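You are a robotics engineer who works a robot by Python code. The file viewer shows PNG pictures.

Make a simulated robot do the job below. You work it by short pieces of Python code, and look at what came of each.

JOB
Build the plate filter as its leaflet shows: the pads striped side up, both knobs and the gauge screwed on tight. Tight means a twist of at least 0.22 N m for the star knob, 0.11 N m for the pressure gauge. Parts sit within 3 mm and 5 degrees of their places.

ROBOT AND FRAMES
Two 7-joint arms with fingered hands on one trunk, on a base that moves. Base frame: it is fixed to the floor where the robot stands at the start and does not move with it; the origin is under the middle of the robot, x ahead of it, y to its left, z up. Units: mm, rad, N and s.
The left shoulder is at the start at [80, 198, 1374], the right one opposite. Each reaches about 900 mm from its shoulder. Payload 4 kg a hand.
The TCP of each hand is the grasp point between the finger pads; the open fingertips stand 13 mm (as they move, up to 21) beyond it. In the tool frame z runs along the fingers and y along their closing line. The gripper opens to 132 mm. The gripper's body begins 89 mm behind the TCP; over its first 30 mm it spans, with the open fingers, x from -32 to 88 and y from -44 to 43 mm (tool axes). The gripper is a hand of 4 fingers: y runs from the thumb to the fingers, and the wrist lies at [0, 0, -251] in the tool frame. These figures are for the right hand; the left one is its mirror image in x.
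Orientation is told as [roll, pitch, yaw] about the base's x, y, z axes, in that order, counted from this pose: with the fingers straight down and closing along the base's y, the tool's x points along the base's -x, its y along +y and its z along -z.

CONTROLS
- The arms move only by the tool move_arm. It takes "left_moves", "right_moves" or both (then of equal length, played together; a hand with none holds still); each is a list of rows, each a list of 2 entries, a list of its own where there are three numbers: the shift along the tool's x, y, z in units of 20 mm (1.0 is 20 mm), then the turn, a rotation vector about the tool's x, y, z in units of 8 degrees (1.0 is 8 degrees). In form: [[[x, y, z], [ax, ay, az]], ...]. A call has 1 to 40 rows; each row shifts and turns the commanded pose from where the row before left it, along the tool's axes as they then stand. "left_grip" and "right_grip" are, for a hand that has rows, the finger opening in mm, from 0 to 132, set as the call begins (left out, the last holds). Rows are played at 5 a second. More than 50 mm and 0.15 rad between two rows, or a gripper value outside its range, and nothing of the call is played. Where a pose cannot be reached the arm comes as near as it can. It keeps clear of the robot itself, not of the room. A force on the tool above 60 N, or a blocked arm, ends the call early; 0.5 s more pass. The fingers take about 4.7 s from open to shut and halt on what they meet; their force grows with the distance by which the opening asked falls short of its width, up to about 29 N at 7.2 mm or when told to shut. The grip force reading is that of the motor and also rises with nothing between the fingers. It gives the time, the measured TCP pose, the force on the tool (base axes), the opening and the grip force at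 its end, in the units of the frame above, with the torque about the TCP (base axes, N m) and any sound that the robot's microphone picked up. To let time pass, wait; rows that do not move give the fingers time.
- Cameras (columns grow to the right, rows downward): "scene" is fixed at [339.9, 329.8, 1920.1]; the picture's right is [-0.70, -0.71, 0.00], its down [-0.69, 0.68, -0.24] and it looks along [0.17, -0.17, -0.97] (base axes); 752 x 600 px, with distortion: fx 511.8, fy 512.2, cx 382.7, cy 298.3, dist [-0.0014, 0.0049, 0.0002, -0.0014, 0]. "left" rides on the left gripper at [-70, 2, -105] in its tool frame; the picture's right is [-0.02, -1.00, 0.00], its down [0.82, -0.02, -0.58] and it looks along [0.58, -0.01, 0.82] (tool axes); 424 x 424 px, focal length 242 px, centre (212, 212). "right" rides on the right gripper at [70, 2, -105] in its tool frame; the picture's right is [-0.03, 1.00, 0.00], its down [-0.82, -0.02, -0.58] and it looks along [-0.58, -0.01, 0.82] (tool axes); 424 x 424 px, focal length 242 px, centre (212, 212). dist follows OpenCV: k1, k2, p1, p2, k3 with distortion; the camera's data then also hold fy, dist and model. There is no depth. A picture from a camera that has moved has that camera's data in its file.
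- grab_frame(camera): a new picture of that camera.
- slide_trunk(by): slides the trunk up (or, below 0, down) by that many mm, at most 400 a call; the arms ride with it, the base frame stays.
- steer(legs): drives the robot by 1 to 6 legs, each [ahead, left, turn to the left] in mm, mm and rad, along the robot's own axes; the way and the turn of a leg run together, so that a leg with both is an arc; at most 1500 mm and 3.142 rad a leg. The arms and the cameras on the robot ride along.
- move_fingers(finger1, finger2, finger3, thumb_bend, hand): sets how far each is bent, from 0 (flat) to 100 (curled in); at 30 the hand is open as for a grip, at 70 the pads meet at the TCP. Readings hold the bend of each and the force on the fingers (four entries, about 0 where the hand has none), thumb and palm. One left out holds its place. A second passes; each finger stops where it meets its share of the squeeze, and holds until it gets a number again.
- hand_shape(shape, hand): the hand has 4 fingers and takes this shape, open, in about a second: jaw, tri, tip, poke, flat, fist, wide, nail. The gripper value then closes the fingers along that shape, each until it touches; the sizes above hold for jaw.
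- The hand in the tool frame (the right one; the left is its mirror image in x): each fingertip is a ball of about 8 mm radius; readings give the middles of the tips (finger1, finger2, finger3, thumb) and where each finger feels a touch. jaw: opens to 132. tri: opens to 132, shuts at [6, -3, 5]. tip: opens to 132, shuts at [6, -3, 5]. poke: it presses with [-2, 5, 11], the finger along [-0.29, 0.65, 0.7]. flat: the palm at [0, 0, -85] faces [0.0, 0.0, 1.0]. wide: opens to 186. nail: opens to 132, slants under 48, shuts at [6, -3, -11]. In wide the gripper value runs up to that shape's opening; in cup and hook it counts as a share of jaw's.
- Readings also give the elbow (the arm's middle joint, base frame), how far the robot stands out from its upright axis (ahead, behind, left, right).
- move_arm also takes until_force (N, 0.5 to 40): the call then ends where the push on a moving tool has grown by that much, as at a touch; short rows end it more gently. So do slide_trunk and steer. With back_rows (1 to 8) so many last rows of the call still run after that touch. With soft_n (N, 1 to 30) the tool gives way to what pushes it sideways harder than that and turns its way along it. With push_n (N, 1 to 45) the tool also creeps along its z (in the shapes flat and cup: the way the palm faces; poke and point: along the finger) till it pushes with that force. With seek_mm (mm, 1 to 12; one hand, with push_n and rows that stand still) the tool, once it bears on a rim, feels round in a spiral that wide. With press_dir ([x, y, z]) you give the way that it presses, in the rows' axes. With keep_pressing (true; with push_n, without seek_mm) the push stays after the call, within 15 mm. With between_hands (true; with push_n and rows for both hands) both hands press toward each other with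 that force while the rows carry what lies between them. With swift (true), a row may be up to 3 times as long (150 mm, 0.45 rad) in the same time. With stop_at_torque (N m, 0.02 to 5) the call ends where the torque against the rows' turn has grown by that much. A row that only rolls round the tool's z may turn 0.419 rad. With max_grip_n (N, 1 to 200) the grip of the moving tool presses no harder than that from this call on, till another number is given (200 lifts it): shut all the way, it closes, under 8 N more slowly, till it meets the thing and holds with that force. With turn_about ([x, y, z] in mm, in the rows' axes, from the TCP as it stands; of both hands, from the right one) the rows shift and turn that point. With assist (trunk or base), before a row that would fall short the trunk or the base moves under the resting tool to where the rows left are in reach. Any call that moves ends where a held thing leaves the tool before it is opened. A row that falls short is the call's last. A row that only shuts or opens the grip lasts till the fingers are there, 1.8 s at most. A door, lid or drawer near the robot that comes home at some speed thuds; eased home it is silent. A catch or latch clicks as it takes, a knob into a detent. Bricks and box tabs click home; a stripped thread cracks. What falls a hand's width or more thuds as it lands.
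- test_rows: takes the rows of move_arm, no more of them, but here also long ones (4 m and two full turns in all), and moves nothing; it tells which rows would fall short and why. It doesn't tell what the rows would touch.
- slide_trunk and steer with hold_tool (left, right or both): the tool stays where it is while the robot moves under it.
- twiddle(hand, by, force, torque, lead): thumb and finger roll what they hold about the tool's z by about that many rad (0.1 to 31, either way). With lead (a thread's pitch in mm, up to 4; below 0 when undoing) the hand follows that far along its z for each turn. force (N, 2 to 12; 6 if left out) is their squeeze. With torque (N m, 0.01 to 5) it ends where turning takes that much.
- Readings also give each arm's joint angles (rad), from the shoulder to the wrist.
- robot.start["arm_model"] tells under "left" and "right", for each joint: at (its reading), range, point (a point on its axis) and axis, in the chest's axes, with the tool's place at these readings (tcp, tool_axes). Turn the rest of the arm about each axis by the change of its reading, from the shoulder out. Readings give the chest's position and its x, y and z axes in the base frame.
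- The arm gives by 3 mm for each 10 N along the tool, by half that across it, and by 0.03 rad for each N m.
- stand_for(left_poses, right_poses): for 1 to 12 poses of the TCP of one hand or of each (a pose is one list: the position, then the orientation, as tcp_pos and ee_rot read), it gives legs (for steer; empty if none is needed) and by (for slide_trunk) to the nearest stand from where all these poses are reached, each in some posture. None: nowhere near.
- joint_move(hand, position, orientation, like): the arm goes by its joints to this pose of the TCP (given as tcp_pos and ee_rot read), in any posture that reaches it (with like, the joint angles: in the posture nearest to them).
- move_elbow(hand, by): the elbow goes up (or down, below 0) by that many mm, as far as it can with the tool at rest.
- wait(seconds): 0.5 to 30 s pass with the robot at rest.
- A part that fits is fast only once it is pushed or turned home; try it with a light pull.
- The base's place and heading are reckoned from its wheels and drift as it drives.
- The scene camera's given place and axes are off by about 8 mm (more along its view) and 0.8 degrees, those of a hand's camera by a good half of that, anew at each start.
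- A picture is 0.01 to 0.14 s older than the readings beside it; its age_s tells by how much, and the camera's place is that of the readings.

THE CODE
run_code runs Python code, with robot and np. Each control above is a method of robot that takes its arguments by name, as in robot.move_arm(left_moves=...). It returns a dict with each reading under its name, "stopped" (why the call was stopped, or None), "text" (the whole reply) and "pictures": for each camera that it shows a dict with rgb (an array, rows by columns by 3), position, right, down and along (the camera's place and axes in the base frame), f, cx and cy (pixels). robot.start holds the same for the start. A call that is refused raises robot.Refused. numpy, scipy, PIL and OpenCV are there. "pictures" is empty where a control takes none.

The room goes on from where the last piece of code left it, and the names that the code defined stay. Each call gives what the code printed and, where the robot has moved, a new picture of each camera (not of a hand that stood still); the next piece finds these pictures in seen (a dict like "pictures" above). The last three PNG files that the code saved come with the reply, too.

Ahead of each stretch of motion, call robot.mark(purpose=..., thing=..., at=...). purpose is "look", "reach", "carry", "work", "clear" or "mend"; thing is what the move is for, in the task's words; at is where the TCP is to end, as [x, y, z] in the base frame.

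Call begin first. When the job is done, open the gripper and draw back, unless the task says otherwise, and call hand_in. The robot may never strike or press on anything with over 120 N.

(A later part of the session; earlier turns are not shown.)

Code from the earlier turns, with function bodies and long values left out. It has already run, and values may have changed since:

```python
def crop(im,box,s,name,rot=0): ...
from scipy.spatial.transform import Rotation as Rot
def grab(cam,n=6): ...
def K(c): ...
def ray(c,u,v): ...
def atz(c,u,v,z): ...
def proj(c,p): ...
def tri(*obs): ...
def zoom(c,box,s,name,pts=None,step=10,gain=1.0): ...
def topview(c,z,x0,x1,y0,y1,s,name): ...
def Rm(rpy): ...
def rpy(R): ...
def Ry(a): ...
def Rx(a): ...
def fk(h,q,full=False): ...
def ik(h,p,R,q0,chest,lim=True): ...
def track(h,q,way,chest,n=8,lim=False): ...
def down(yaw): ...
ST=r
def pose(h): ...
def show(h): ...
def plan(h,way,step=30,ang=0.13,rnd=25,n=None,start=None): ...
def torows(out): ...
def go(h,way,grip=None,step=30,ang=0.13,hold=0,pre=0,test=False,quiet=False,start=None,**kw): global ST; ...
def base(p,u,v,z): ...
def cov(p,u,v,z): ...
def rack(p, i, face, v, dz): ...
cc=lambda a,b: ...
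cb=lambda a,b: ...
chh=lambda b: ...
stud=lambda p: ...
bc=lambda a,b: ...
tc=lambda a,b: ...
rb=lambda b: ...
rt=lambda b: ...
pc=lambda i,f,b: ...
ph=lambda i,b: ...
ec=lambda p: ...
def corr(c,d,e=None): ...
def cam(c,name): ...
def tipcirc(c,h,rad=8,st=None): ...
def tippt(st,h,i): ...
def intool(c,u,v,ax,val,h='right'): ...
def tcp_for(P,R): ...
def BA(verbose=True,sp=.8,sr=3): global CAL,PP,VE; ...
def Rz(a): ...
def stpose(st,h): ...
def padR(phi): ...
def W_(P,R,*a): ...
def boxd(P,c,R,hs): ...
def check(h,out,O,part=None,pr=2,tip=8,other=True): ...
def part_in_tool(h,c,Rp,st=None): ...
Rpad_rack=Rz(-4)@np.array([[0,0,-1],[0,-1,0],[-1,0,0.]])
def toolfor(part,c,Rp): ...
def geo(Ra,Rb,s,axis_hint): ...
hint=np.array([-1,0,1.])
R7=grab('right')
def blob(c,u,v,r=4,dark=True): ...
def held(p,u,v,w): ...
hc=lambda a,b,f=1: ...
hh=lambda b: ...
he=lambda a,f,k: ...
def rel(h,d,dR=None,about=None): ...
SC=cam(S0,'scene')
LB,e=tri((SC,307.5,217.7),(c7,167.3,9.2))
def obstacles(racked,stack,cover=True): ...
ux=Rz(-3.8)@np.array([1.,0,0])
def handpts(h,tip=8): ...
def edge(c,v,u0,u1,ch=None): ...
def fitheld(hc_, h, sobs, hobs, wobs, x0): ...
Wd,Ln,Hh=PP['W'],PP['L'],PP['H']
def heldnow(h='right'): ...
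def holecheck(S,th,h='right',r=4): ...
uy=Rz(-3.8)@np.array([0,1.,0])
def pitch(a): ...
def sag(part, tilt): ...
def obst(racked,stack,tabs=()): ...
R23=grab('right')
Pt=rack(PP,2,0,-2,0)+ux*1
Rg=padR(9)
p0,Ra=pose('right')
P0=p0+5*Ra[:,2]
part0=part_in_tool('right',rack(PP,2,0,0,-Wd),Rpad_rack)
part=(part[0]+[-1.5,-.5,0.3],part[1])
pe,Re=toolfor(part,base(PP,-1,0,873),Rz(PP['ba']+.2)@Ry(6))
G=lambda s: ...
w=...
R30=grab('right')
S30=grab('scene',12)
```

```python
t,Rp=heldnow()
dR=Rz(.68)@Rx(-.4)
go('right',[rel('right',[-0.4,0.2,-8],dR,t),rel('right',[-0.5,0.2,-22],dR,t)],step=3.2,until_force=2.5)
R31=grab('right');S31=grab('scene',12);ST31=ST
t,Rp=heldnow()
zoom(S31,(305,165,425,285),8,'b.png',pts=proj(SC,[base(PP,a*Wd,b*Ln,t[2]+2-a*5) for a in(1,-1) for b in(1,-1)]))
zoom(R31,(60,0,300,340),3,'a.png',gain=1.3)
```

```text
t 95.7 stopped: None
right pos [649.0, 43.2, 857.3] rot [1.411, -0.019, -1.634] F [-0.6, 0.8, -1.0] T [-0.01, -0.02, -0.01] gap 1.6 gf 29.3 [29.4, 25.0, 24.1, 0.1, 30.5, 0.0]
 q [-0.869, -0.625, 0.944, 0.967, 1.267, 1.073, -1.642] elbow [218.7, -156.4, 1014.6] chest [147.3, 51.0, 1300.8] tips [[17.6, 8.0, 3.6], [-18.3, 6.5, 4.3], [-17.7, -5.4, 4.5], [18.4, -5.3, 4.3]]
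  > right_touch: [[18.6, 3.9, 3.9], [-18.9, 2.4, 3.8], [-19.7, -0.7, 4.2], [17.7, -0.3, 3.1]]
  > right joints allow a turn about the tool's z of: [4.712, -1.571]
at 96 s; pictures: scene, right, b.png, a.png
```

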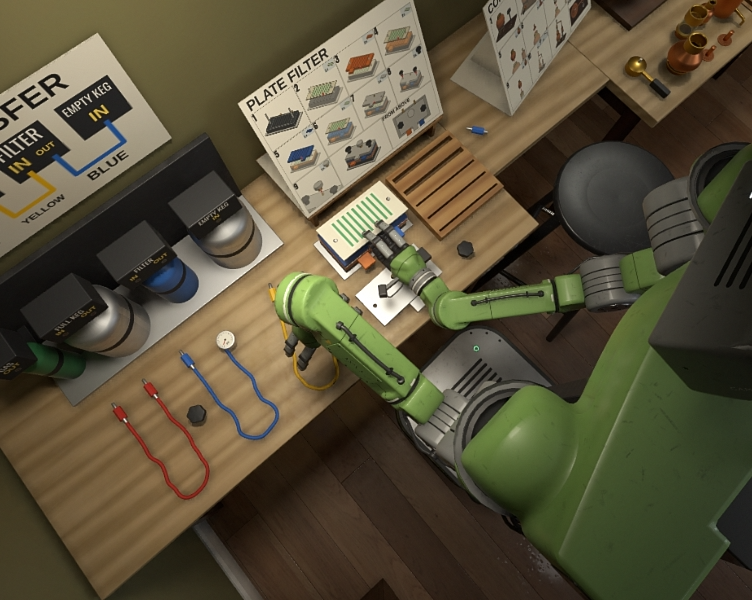

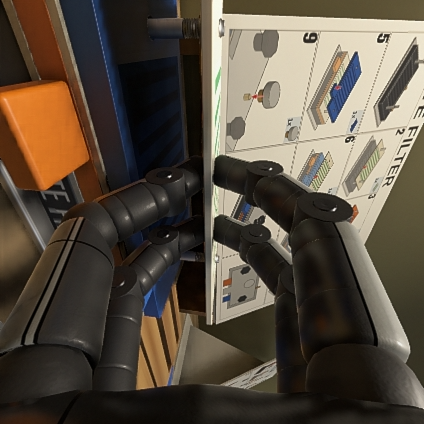

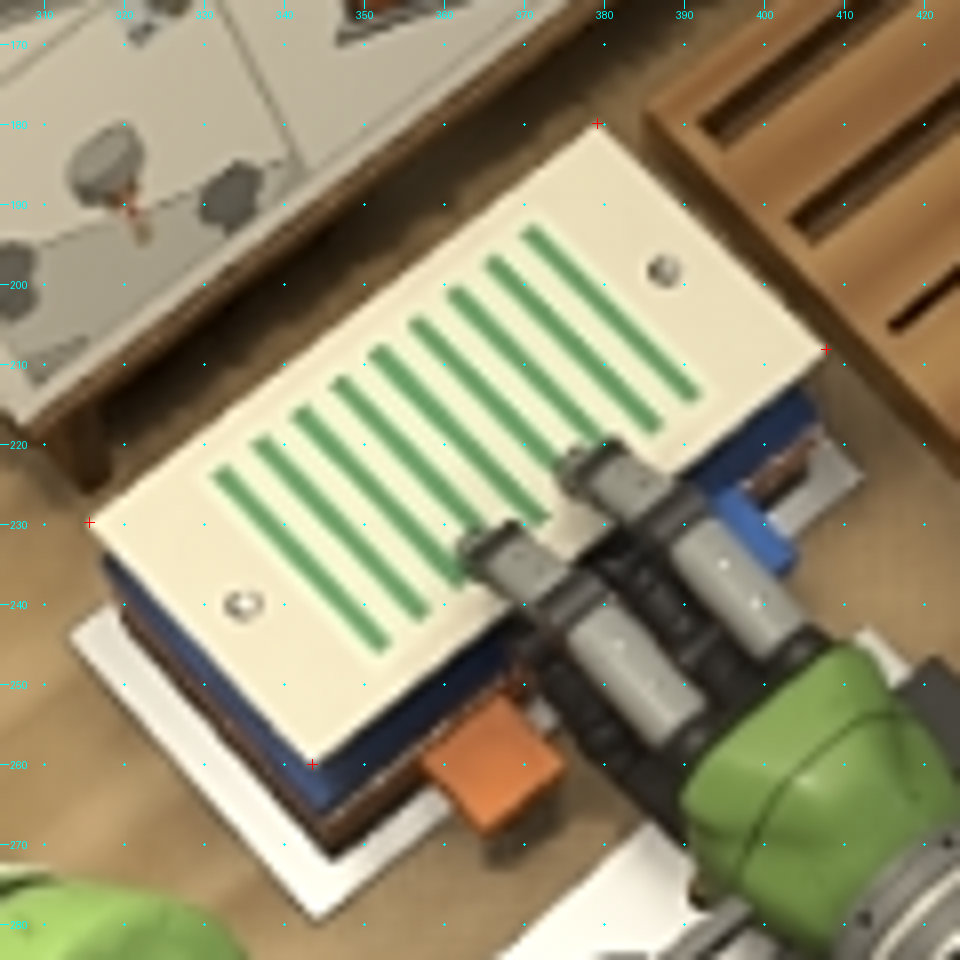

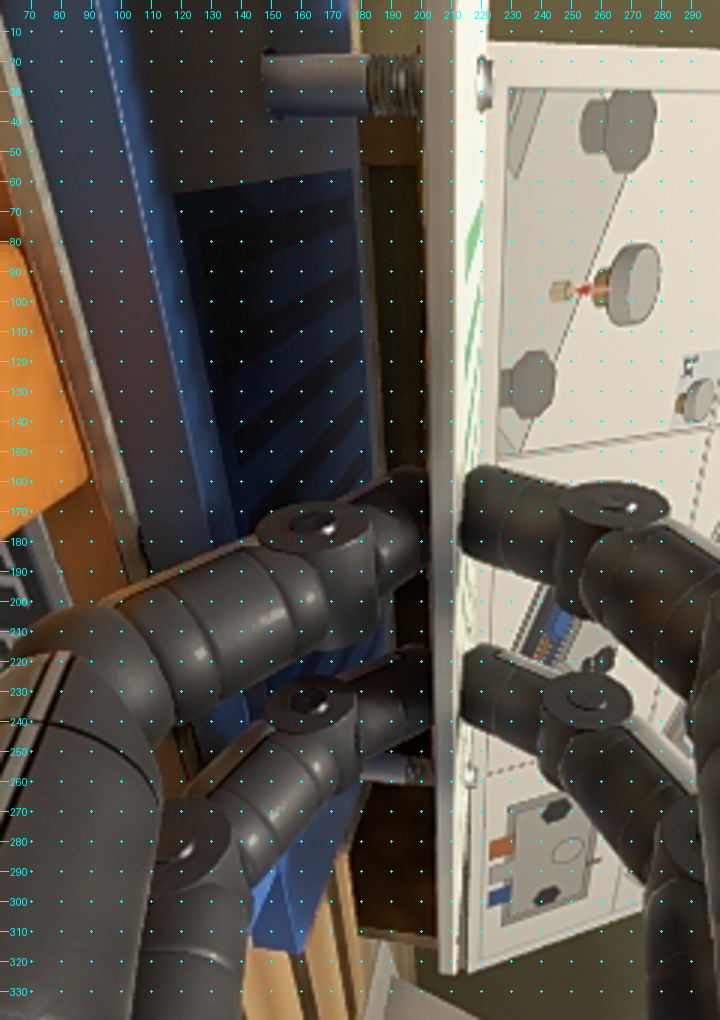

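```python
d=np.array([0,0.3,-3.])
w=[rel('right',d,pitch(4),t)+(.5,),rel('right',d-ux*16+uy*2+[0,0,-3],pitch(8),t)+(7,),rel('right',d-ux*32+uy*3+[0,0,-3],pitch(12),t)+(10,)]
w[0]=w[0][:2]+(np.linalg.norm(w[0][0]-pose('right')[0])/3,)
check('right',plan('right',w),obst([],821.4,[(46,800),(-46,815.5)]),tip=14)
robot.mark(purpose='clear',thing='third pad',at=w[-1][0].tolist())
go('right',w,grip=13,hold=1)
R32=grab('right');S32=grab('scene',12)
zoom(S32,(295,160,455,335),6,'b.png',pts=proj(SC,[base(PP,a*Wd,b*Ln,825.2) for a in(1,-1) for b in(1,-1)]+[cc(a,b)(PP) for a in(1,-1) for b in(1,-1)]))
zoom(R30,(150,0,230,70),10,'a.png',gain=1.5)
zoom(R23,(0,0,200,400),3,'c.png',gain=1.8,step=20,pts=proj(cam(R23,'right'),[LB+Rz(-4)@[dx,-v,dz] for v in (50,150,200,330,370) for dx,dz in((0,0),(-10,-5))]))
```

```text
0 [649.  43. 857.]  hand:stack 1 [-0.87 -0.63  0.95  0.97  1.27  1.07 -1.64] 0.0
1 [649.  43. 857.]  hand:stack 1 [-0.86 -0.64  0.97  0.98  1.31  1.06 -1.67] 0.0
2 [649.  43. 857.]  hand:stack 2 [-0.86 -0.66  0.99  0.98  1.35  1.05 -1.7 ] 0.0
3 [648.  44. 857.]  hand:stack 3 [-0.86 -0.67  1.01  0.98  1.39  1.05 -1.74] 0.0
4 [643.  45. 857.]  hand:stab-46 6 [-0.87 -0.7   1.04  0.99  1.43  1.06 -1.78] 0.0
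5 [637.  46. 857.]  hand:stab-46 8 [-0.89 -0.73  1.07  1.01  1.48  1.08 -1.82] 0.0
6 [628.  47. 858.]  hand:stab-46 12 [-0.9  -0.77  1.11  1.03  1.53  1.1  -1.87] 0.0
7 [619.  48. 860.]  hand:stab-46 16 [-0.92 -0.81  1.16  1.05  1.59  1.13 -1.94] 0.0
t 97.5 stopped: None
right pos [619.2, 48.8, 857.3] rot [1.201, -0.009, -1.626] F [-0.6, 0.5, 0.4] T [0.01, 0.01, 0.03] gap 13.8 gf 0.1 [0.1, 0.0, 0.0, 0.0, 0.1, 0.0]
 q [-0.927, -0.808, 1.152, 1.047, 1.59, 1.124, -1.92] elbow [205.5, -169.9, 1039.9] chest [145.4, 50.1, 1302.1] tips [[17.3, 13.9, 5.0], [-18.4, 13.7, 4.7], [-18.5, -13.9, 5.1], [17.9, -13.9, 4.7]]
  > right joints allow a turn about the tool's z of: [5.236, -1.222]
at 98 s; pictures: scene, right, b.png, a.png, c.png
```

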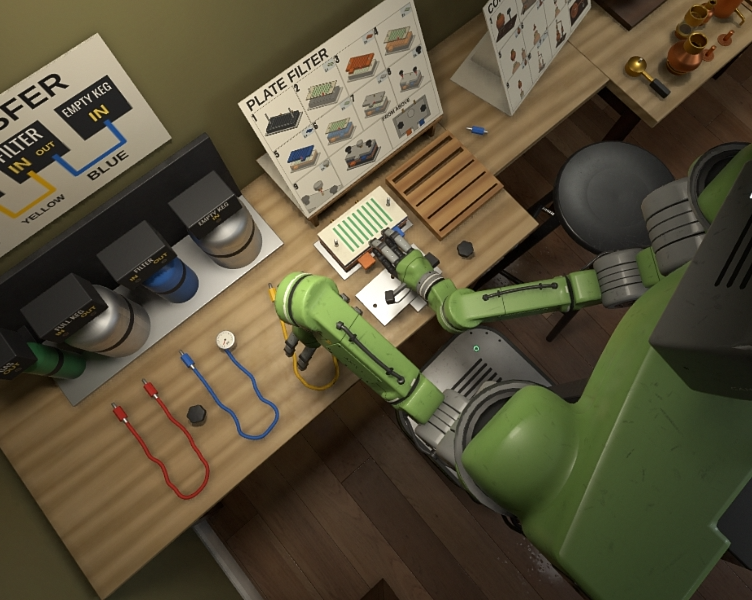

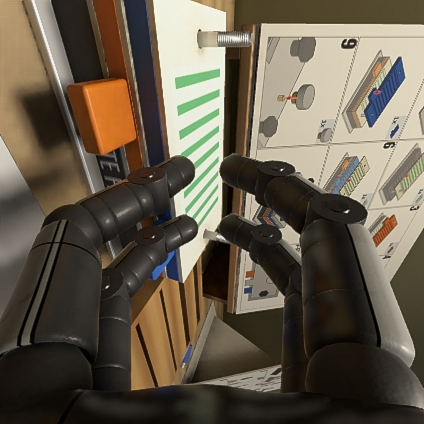

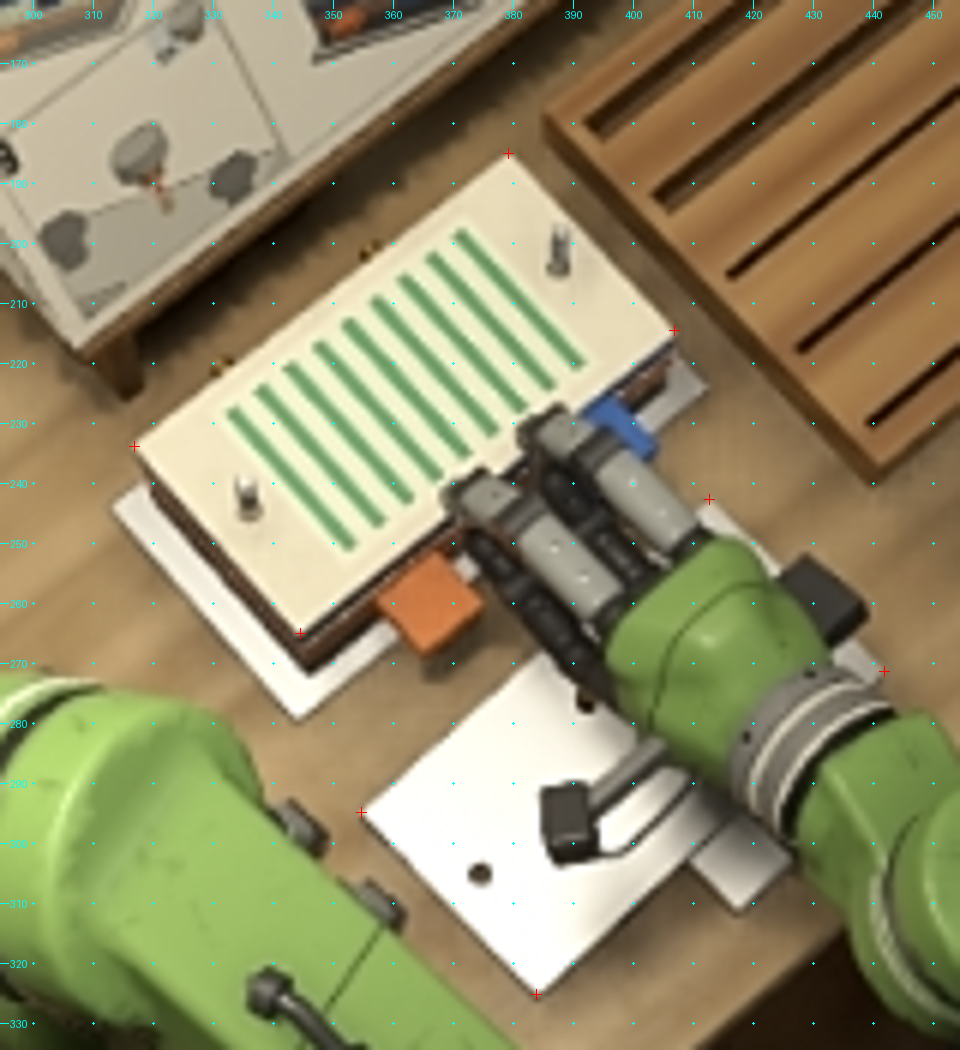

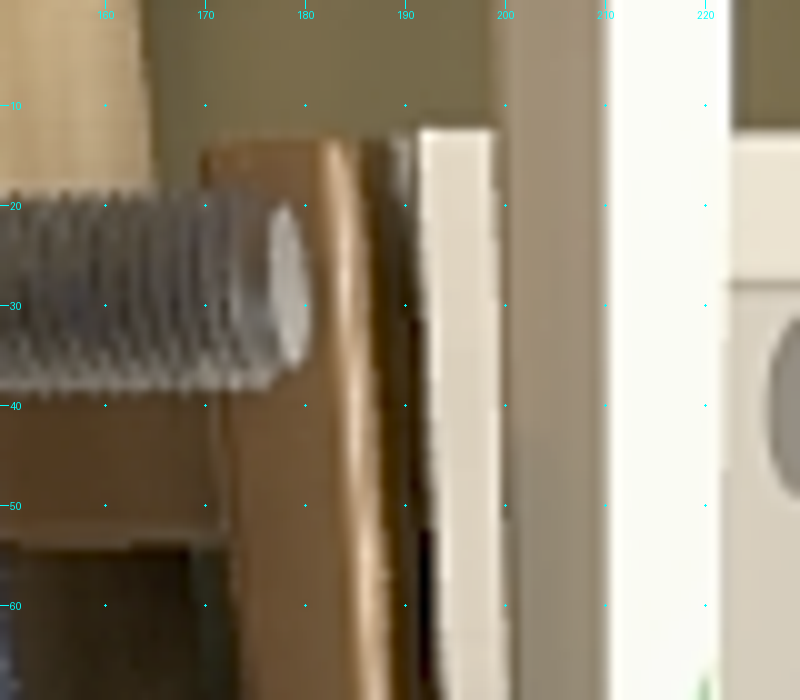

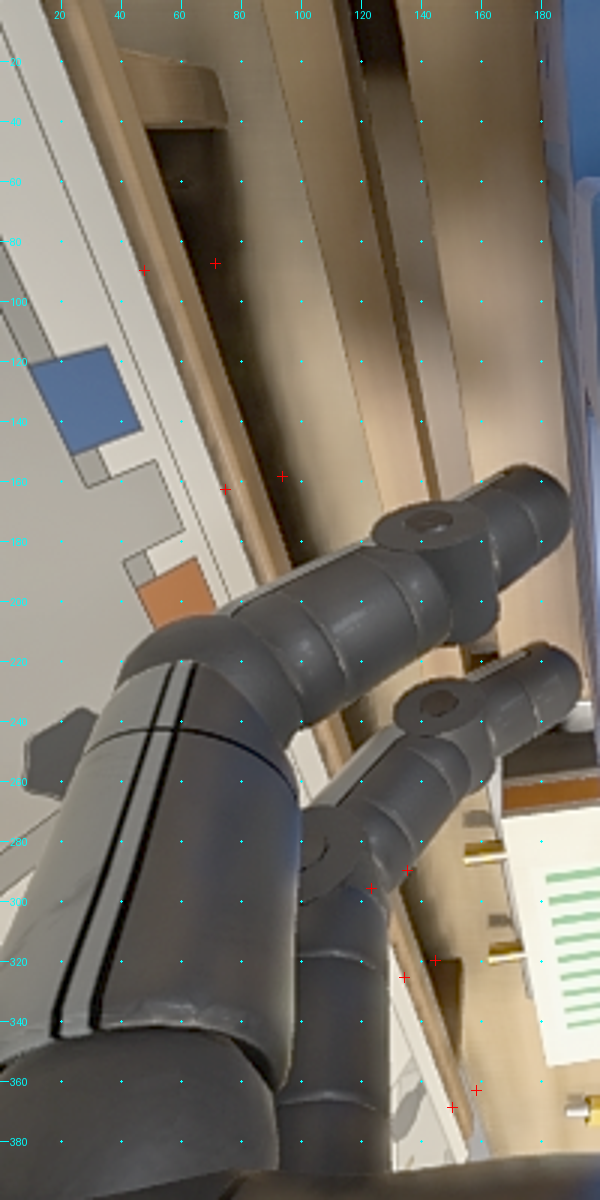

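```python
p0,Ra=pose('right')
Rc=down(90+PP['ca']);Pc=cov(PP,0,-45,0)
def PRoll(s,sg): return Rz(-3.2+1.9*s)@Ry(-69*(1-s))@down(90+sg*180*(1-s))
print(Rot.from_matrix(PRoll(0,1)@Ra.T).magnitude())
for sg in(1,-1):
    w=[W_((615,47,885),PRoll(.1,sg)),W_((603,42,895),PRoll(.25,sg)),W_((590,38,893),PRoll(.4,sg)),W_((578,34,882),PRoll(.55,sg)),W_((565,30,865),PRoll(.7,sg)),W_((551,26,842),PRoll(.85,sg)),W_(Pc+[0,0,48],Rc)]
    check('right',plan('right',w,ang=.145)[::2],obst([],825.2,[(46,800),(-46,815.5)]),tip=45)
    go('right',w,test=True,ang=.145)
```

```text
0.009598917179835053
0 [619.  49. 857.]  hand:stab46 4 [-0.92 -0.8   1.15  1.04  1.59  1.11 -1.92] 0.0
1 [612.  47. 881.]  hand:stab-46 27 [-0.9  -0.88  1.23  1.16  1.77  1.17 -1.88] 0.0
2 [606.  45. 892.]  hand:stab-46 45 [-0.88 -0.91  1.27  1.23  1.9   1.25 -1.8 ] 0.0
3 [599.  42. 897.]  hand:stab46 57 [-0.84 -0.93  1.3   1.3   2.02  1.33 -1.7 ] 0.0
4 [592.  40. 897.]  hand:stab46 65 [-0.81 -0.92  1.32  1.32  2.1   1.44 -1.58] 0.0
5 [586.  38. 896.]  hand:stab-46 63 [-0.77 -0.9   1.33  1.35  2.18  1.53 -1.45] 0.0
6 [579.  35. 890.]  hand:stab-46 60 [-0.73 -0.86  1.34  1.34  2.23  1.64 -1.31] 0.0
7 [573.  33. 883.]  hand:stab-46 58 [-0.69 -0.82  1.33  1.32  2.27  1.74 -1.15] 0.0
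8 [566.  31. 874.]  hand:stab-46 57 [-0.64 -0.77  1.33  1.29  2.3   1.85 -0.99] 0.0
9 [559.  29. 862.]  hand:stack 50 [-0.61 -0.72  1.31  1.25  2.32  1.95 -0.81] 0.0
10 [552.  26. 849.]  hand:stab-46 31 [-0.57 -0.66  1.28  1.2   2.34  2.04 -0.63] 0.0
11 [545.  24. 832.]  hand:stab-46 11 [-0.53 -0.59  1.24  1.14  2.35  2.12 -0.44] 0.0
12 [539.  22. 814.]  hand:stab-46 4 [-0.49 -0.51  1.18  1.08  2.38  2.18 -0.25] 0.0
24 every row is in reach
right fingertips at the last pose, as now bent (base frame): [[523.0, 6.0, 810.0], [524.0, 42.0, 810.0], [552.0, 41.0, 810.0], [551.0, 5.0, 810.0]]
0 [619.  49. 857.]  hand:stab46 4 [-0.92 -0.8   1.15  1.04  1.59  1.11 -1.92] 0.0
1 [612.  47. 882.]  hand:stab-46 19 [-0.9  -0.94  1.35  1.06  1.76  1.14 -2.36] 0.0
2 [605.  45. 892.]  hand:stab-46 37 [-0.87 -1.05  1.5   1.05  1.91  1.15 -2.75] 0.0
3 [599.  42. 897.]  hand:stab-46 44 [-0.87 -1.15  1.66  0.96  1.96  1.16 -3.  ] 15.3
4 [592.  40. 897.]  hand:stab-46 52 [-0.92 -1.15  1.66  0.85  1.87  1.09 -3.  ] 68.6
5 [585.  38. 895.]  hand:stab-46 58 [-0.94 -1.15  1.66  0.72  1.79  0.98 -3.  ] 119.0
6 [579.  35. 890.]  hand:stab-46 60 [-0.89 -1.15  1.66  0.59  1.69  0.78 -3.  ] 162.9
7 [573.  33. 882.]  hand:stab-46 58 [-0.71 -1.15  1.66  0.47  1.52  0.45 -3.  ] 198.5
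8 [566.  31. 873.]  hand:stab-46 52 [-0.63 -0.97  1.66  1.01  0.26 -1.65 -0.93] 0.1
9 [559.  29. 862.]  hand:stab-46 41 [-0.59 -0.91  1.65  0.95  0.37 -1.74 -1.2 ] 0.0
10 [552.  26. 849.]  hand:stab-46 26 [-0.56 -0.84  1.64  0.88  0.47 -1.82 -1.46] 0.0
11 [545.  24. 832.]  hand:stab-46 16 [-0.52 -0.75  1.59  0.81  0.57 -1.89 -1.73] 0.0
12 [539.  22. 814.]  hand:stab-46 4 [-0.49 -0.65  1.53  0.73  0.65 -1.97 -1.98] 0.0
24 right hand would fall short: row 6, 7, 8, 9, 10, 11, 12, 13, 14, 15, 16, 17, 18, 19, 20, 21, 22, 23, 24 (row 6: joint 2, 3, 7 at its end (1 is at the shoulder); short by 2.0 mm and 0.07 rad; another posture of the arm reaches the last pose; with assist the robot looks for a place from which the rows are in reach)
right fingertips at the last pose, as now bent (base frame): [[524.0, 6.0, 810.0], [524.0, 42.0, 810.0], [552.0, 41.0, 810.0], [552.0, 5.0, 810.0]]
at 98 s; pictures: scene
```

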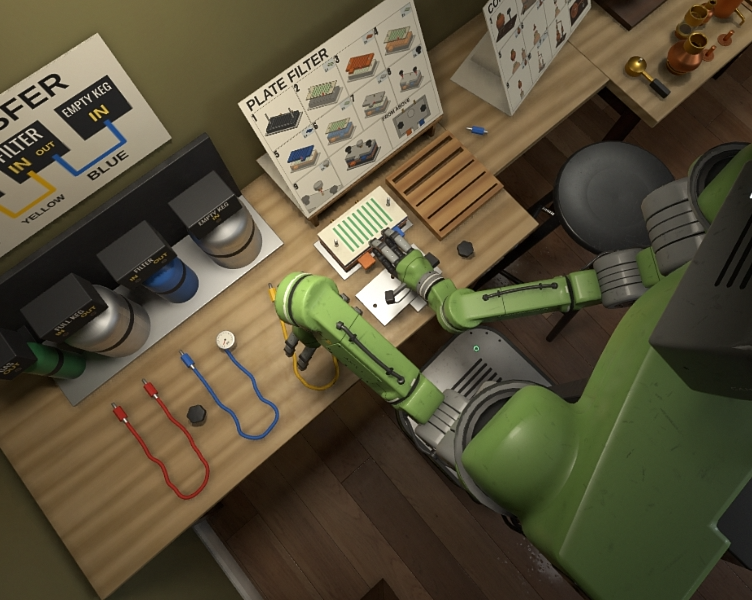

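```python
def handpts(h,tip=8):
    sx=1 if h=='right' else -1;P=[];I=lambda v:np.interp(tip,[6,18,53,73],v)
    for x in(-18,18):
        for s in(-1,1):
            ch=[(tip,5,8),(I([23.5,32.4,61,71]),I([-9,-10,-14,-15]),9.5),(I([37,45,60.5,60]),I([-40,-41,-47,-47]),12.5),(33,-95,13)]
            for a,b in zip(ch[:-1],ch[1:]):
                for t in np.linspace(0,1,6):
                    y,z,r=np.array(a)*(1-t)+np.array(b)*t;P.append((x,s*y,z,r))
    P+=[(0,0,-125,46),(0,0,-165,48),(0,0,-205,50),(0,0,-251,60),(70*sx,0,-112,22),(-50*sx,0,-135,22)]
    return np.array(P,float)
Pc=cov(PP,-10,-45,0);sg=1
w=[W_((612,47,885),PRoll(.1,sg)),W_((598,42,895),PRoll(.25,sg)),W_((583,38,893),PRoll(.4,sg)),W_((568,34,880),PRoll(.55,sg)),W_((553,30,862),PRoll(.7,sg)),W_((539,26,840),PRoll(.85,sg)),W_(Pc+[0,0,52],Rc),W_(Pc+[0,0,32],Rc,12)]
check('right',plan('right',w+[W_(Pc+[0,0,9],Rc,8)],ang=.145)[12:],obst([],825.2,[(46,800),(-46,815.5)]),tip=71)
robot.mark(purpose='reach',thing='cover plate',at=tcp_for(Pc+[0,0,9],Rc).tolist())
go('right',w,ang=.145,grip=126,hold=1)
R33=grab('right');S33=grab('scene');ST33=ST
zoom(R33,(0,0,424,424),3,'a.png',step=20,gain=1.3,pts=proj(cam(R33,'right'),[cc(a,b)(PP) for a in(1,-1) for b in(1,-1)]+[chh(1)(PP),chh(-1)(PP),stud(PP)]))
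```

```text
0 [569.  35. 888.]  hand:stab-46 69 [-0.74 -0.86  1.3   1.39  2.22  1.68 -1.28] 0.0
1 [565.  34. 884.]  hand:stab-46 67 [-0.72 -0.85  1.3   1.38  2.25  1.73 -1.19] 0.0
2 [561.  33. 879.]  hand:stab-46 67 [-0.7  -0.83  1.29  1.37  2.26  1.78 -1.11] 0.0
3 [557.  32. 874.]  hand:stack 66 [-0.68 -0.8   1.29  1.36  2.28  1.84 -1.02] 0.0
4 [553.  31. 869.]  hand:stack 61 [-0.66 -0.78  1.28  1.34  2.3   1.88 -0.94] 0.0
5 [549.  29. 863.]  hand:stack 54 [-0.64 -0.75  1.28  1.33  2.31  1.93 -0.85] 0.0
6 [545.  28. 857.]  hand:stack 46 [-0.62 -0.72  1.27  1.3   2.31  1.99 -0.76] 0.0
7 [541.  27. 850.]  hand:stack 38 [-0.6  -0.7   1.25  1.28  2.32  2.03 -0.67] 0.0
8 [538.  26. 844.]  hand:stack 31 [-0.58 -0.66  1.24  1.25  2.33  2.08 -0.58] 0.0
9 [535.  25. 836.]  hand:stab-46 16 [-0.56 -0.63  1.22  1.22  2.34  2.12 -0.48] 0.0
10 [532.  24. 829.]  hand:stab-46 1 [-0.54 -0.59  1.2   1.18  2.34  2.17 -0.39] 0.0
11 [530.  23. 821.]  hand:stab-46 -2 [-0.52 -0.55  1.18  1.15  2.35  2.2  -0.3 ] 0.0
12 [529.  23. 811.]  hand:stab-46 -0 [-0.51 -0.53  1.14  1.14  2.37  2.19 -0.24] 0.0
13 [529.  23. 800.]  hand:stab-46 -0 [-0.51 -0.51  1.11  1.14  2.4   2.15 -0.22] 0.0
14 [529.  23. 791.]  hand:stab-46 1 [-0.51 -0.5   1.08  1.13  2.41  2.12 -0.2 ] 0.0
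15 [529.  23. 783.]  hand:stab-46 2 [-0.51 -0.49  1.06  1.13  2.43  2.09 -0.18] 0.0
16 [529.  23. 775.]  hand:table 1 [-0.51 -0.48  1.04  1.12  2.45  2.07 -0.17] 0.0
t 103.2 stopped: None
right pos [529.5, 31.4, 819.5] rot [-0.102, 0.008, 1.56] F [-13.4, 8.5, 35.9] T [-0.75, -2.99, 0.43] gap 126.7 gf 0.0 [0.0, 0.1, 0.0, 0.1, 37.6, 0.1]
 q [-0.56, -0.569, 1.127, 1.232, 2.358, 2.117, -0.164] elbow [247.4, -131.1, 1038.2] chest [140.0, 52.9, 1302.3] tips [[18.1, 70.9, 5.8], [-18.4, 71.4, 4.6], [-18.0, -71.5, 5.3], [16.7, -76.0, 2.5]]
  > right_touch: [-, -, -, [20.9, -82.0, 9.9]]
  > right joints allow a turn about the tool's z of: [3.316, -2.967]
at 103 s; pictures: scene, right, left, a.png
```

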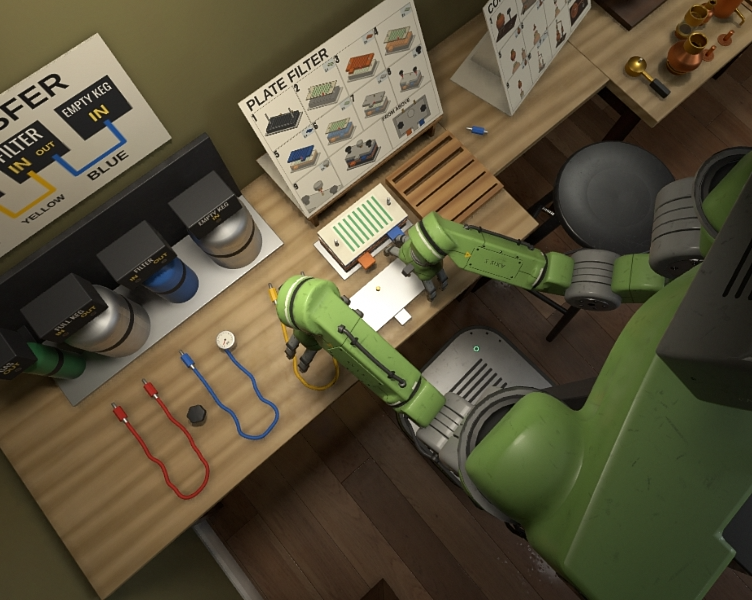

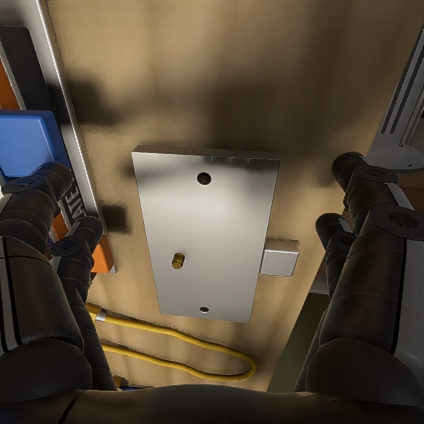

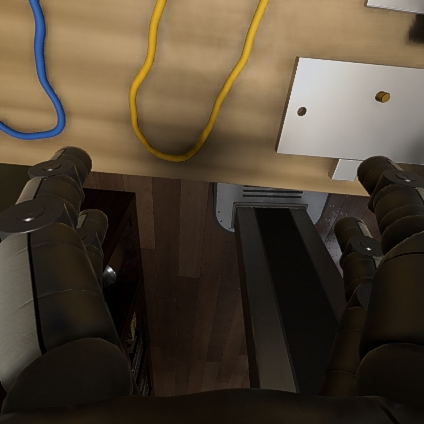

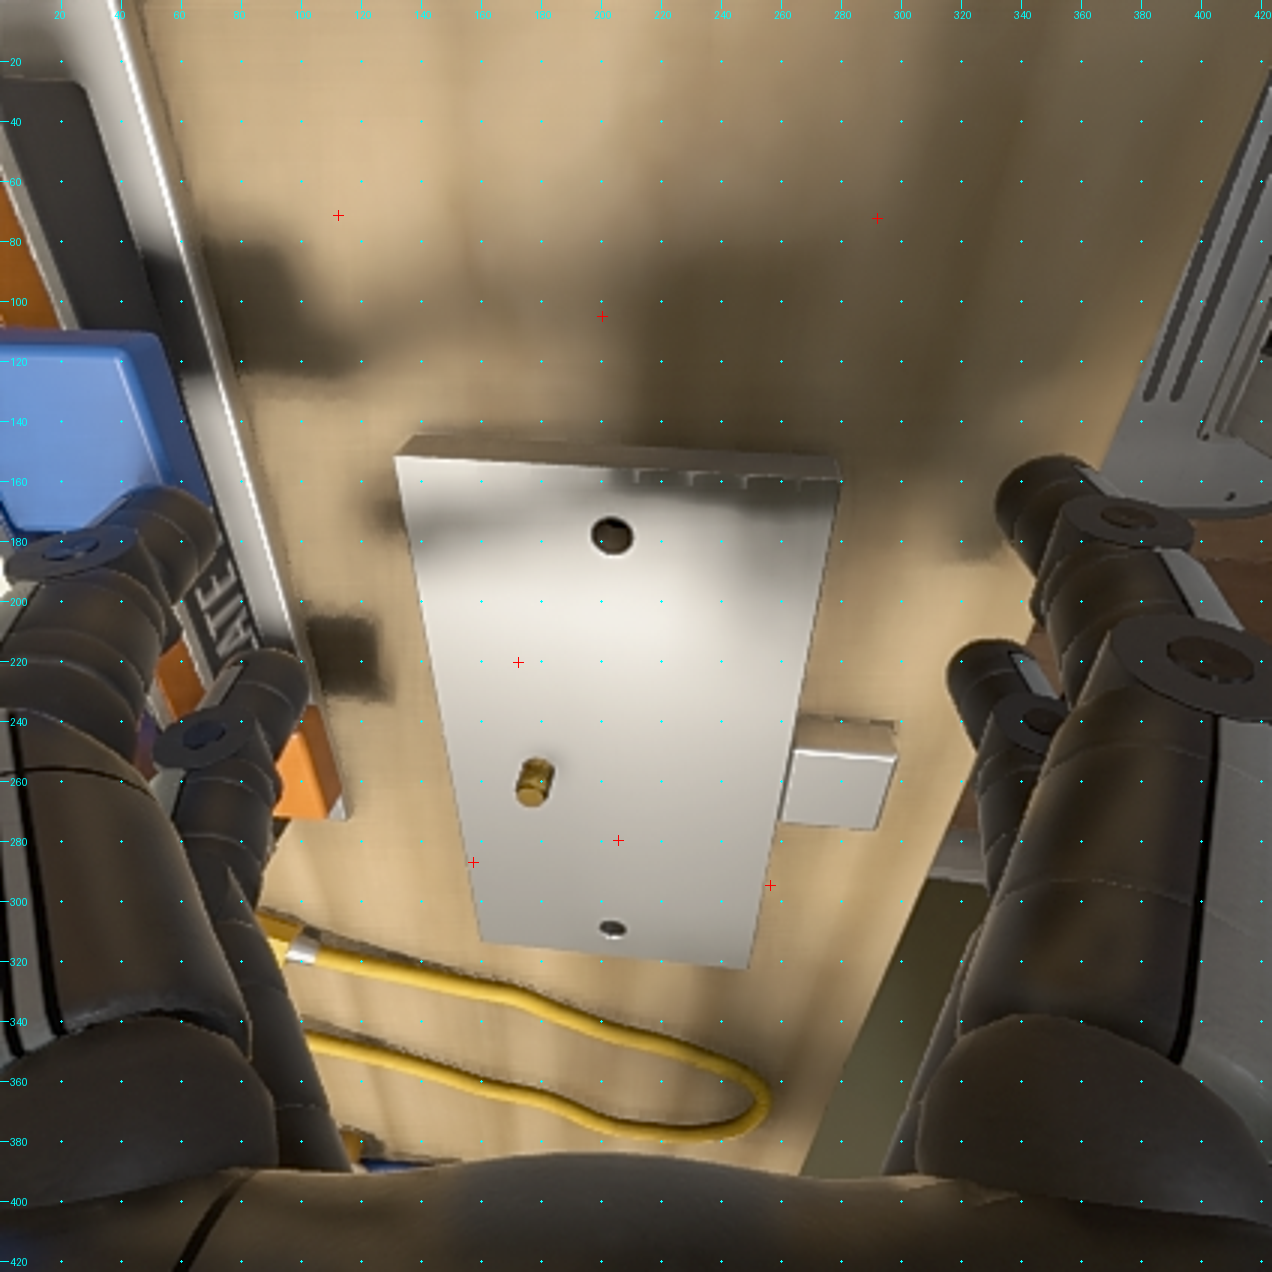

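```python
cmd=w[-1][:2]
robot.mark(purpose='mend',thing='cover plate',at=(cmd[0]+[-7,14,27]).tolist())
go('right',[(cmd[0]+[-1,3,22],cmd[1]),(cmd[0]+[-7,14,27],cmd[1])],start=cmd,step=11,hold=1)
R34=grab('right');S34=grab('scene',12);L34=grab('left');ST34=ST
print(ST['robot x, y, heading'])
zoom(R34,(0,0,424,424),3,'a.png',step=20,gain=1.3,pts=proj(cam(R34,'right'),[tc(-1,1)(PP),base(PP,-79.3,-61,821.4),base(PP,-79.3,61,805.6),base(PP,-Wd,-Ln,765.6)]))
zoom(S34,(295,160,455,345),6,'b.png',pts=proj(SC,[base(PP,a*Wd,b*Ln,825.2) for a in(1,-1) for b in(1,-1)]+[tc(a,b)(PP) for a in(1,-1) for b in(1,-1)]+[rt(1)(PP),rt(-1)(PP)]))
zoom(L34,(260,0,424,190),6,'c.png')
```

```text
t 104.7 stopped: None
right pos [521.2, 38.3, 827.1] rot [0.001, 0.0, 1.548] F [-0.2, 0.0, -0.1] T [0.01, 0.0, 0.01] gap 125.8 gf 0.0 [0.0, 0.0, 0.0, 0.1, 0.0, 0.0]
 q [-0.56, -0.538, 1.18, 1.155, 2.328, 2.26, -0.232] elbow [262.9, -126.3, 1046.4] chest [146.4, 51.0, 1302.2] tips [[18.1, 70.9, 5.8], [-18.4, 71.4, 4.6], [-18.0, -71.5, 5.3], [18.4, -71.6, 5.7]]
  > right joints allow a turn about the tool's z of: [3.491, -2.967]
[144.4, 49.9, -0.001]
at 105 s; pictures: scene, right, left, a.png, b.png, c.png
```

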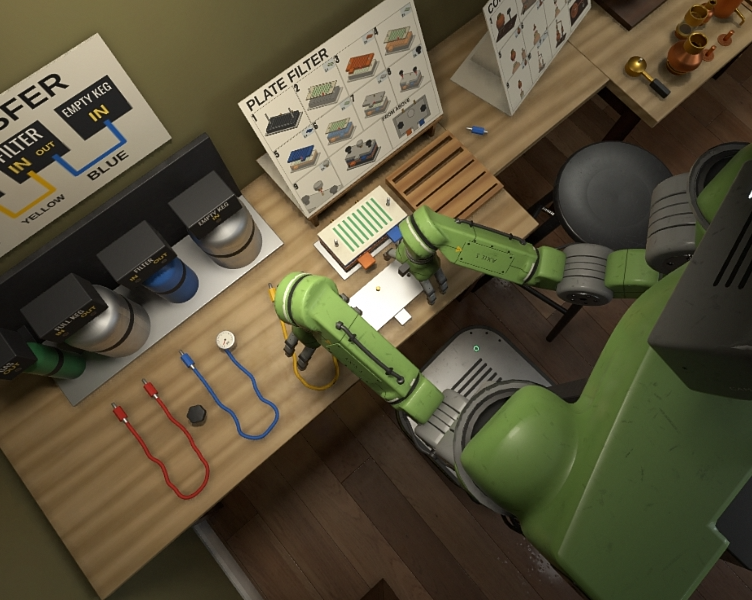

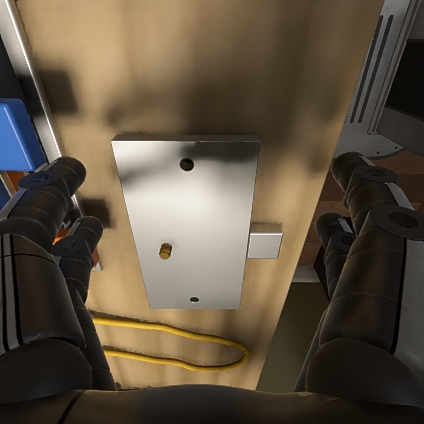

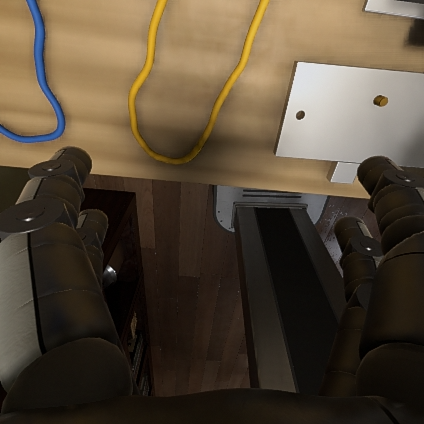

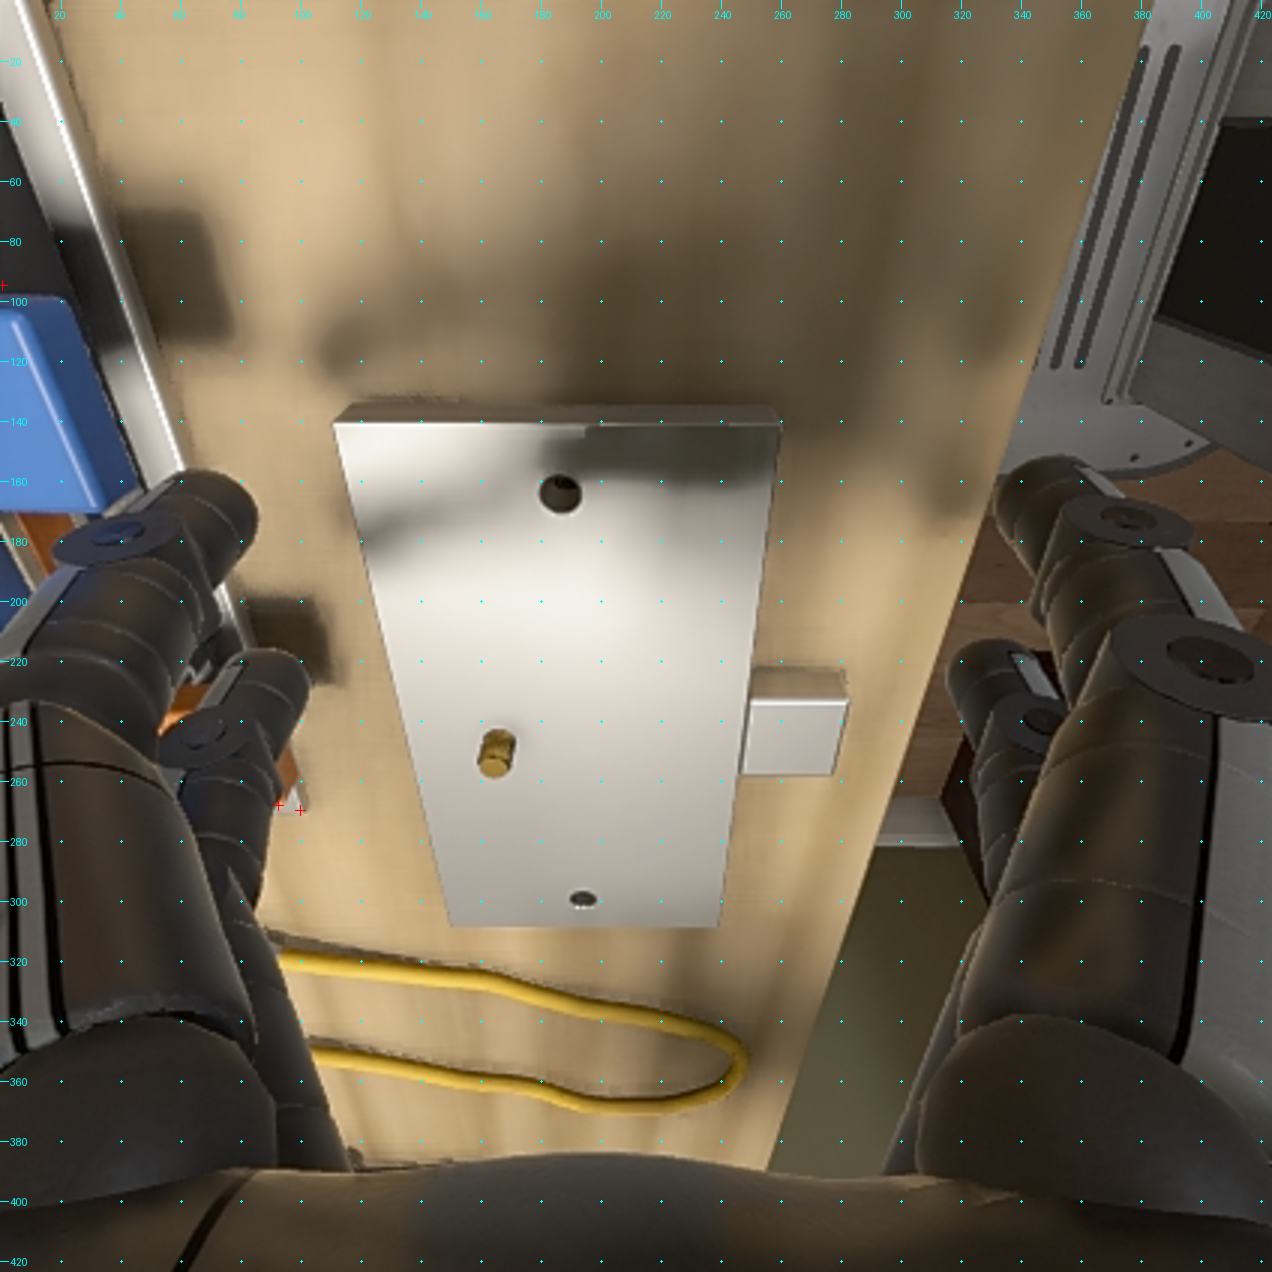

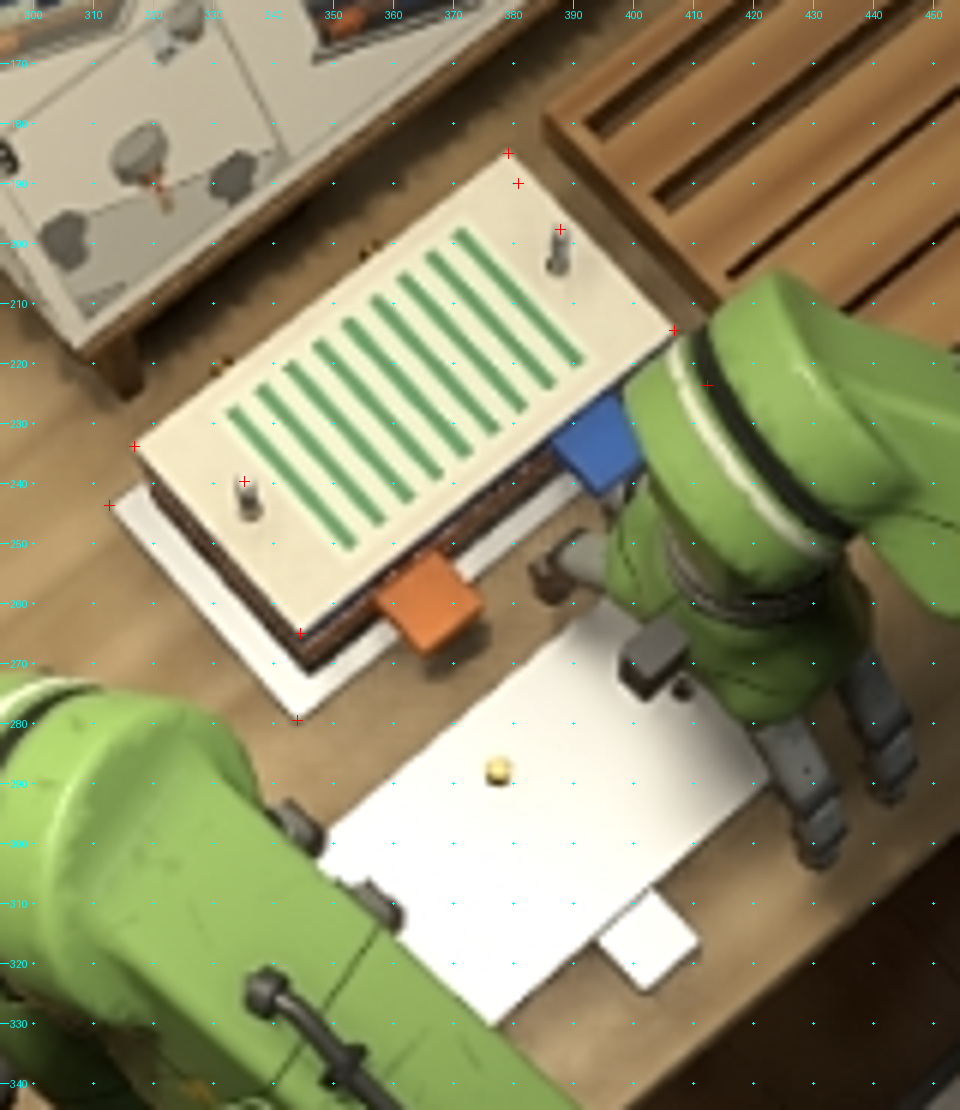

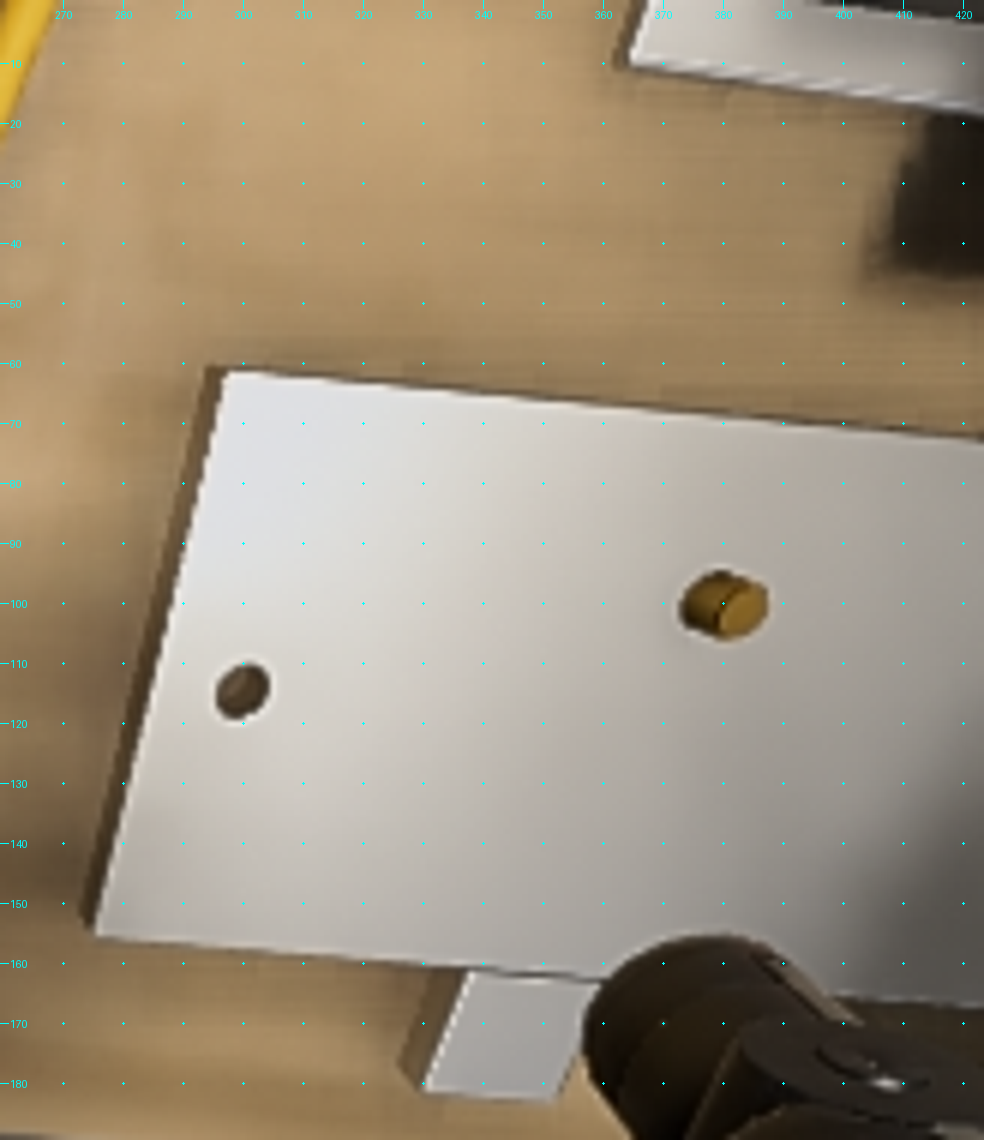

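```python
zc=PP['T']+PP['ct']
c=cam(R34,'right')
pts={'fr':(110.7,140.3),'nr':(259.8,141.3),'nl':(239,308.5),'fl':(150,308.2),'hr':blob(R34,186.7,164,9),'hl':(194,299.3),'tabR':(282.3,232.5),'tabL':(276.8,257.7)}
for k,v in pts.items(): print(k,v,atz(c,*v,zc))
print('scene',atz(SC,377,330.6,zc),atz(SC,377.6,287.5,zc+11.1),atz(SC,408.2,274.3,zc),atz(SC,411,316.3,zc),atz(SC,402,324.5,zc))
cl=cam(L34,'left');print('left',atz(cl,296.8,61.3,zc),atz(cl,275.2,155.2,zc),atz(cl,300,114.6,zc))
print('orange tab',atz(SC,365.5,268,805.6),atz(SC,375,260.3,805.6),'blue',atz(SC,394.3,241.7,821.4),atz(c,32,170,821.4),atz(c,3,102,821.4))
```

```text
fr (110.7, 140.3) [586.67  19.01 774.34]
nr (259.8, 141.3) [489.14  23.67 774.34]
nl (239, 308.5) [498.06 210.62 774.34]
fl (150, 308.2) [595.77 205.36 774.34]
hr (np.float64(186.88), np.float64(162.2)) [538.47  36.32 774.34]
hl (194, 299.3) [546.25 191.66 774.34]
tabR (282.3, 232.5) [464.28 102.88 774.34]
tabL (276.8, 257.7) [465.46 132.89 774.34]
scene [494.84 182.74 774.34] [564.57 112.12 785.44] [539.13  35.92 774.34] [463.59 103.37 774.34] [464.62 131.85 774.34]
left [595.87 205.7  774.34] [497.88 209.81 774.34] [545.88 190.69 774.34]
orange tab [613.19 103.27 805.6 ] [611.15  74.67 805.6 ] blue [608.29  15.23 821.4 ] [609.13  16.94 821.4 ] [606.77 -13.96 821.4 ]
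at 105 s; pictures: none, as the robot has not moved
```

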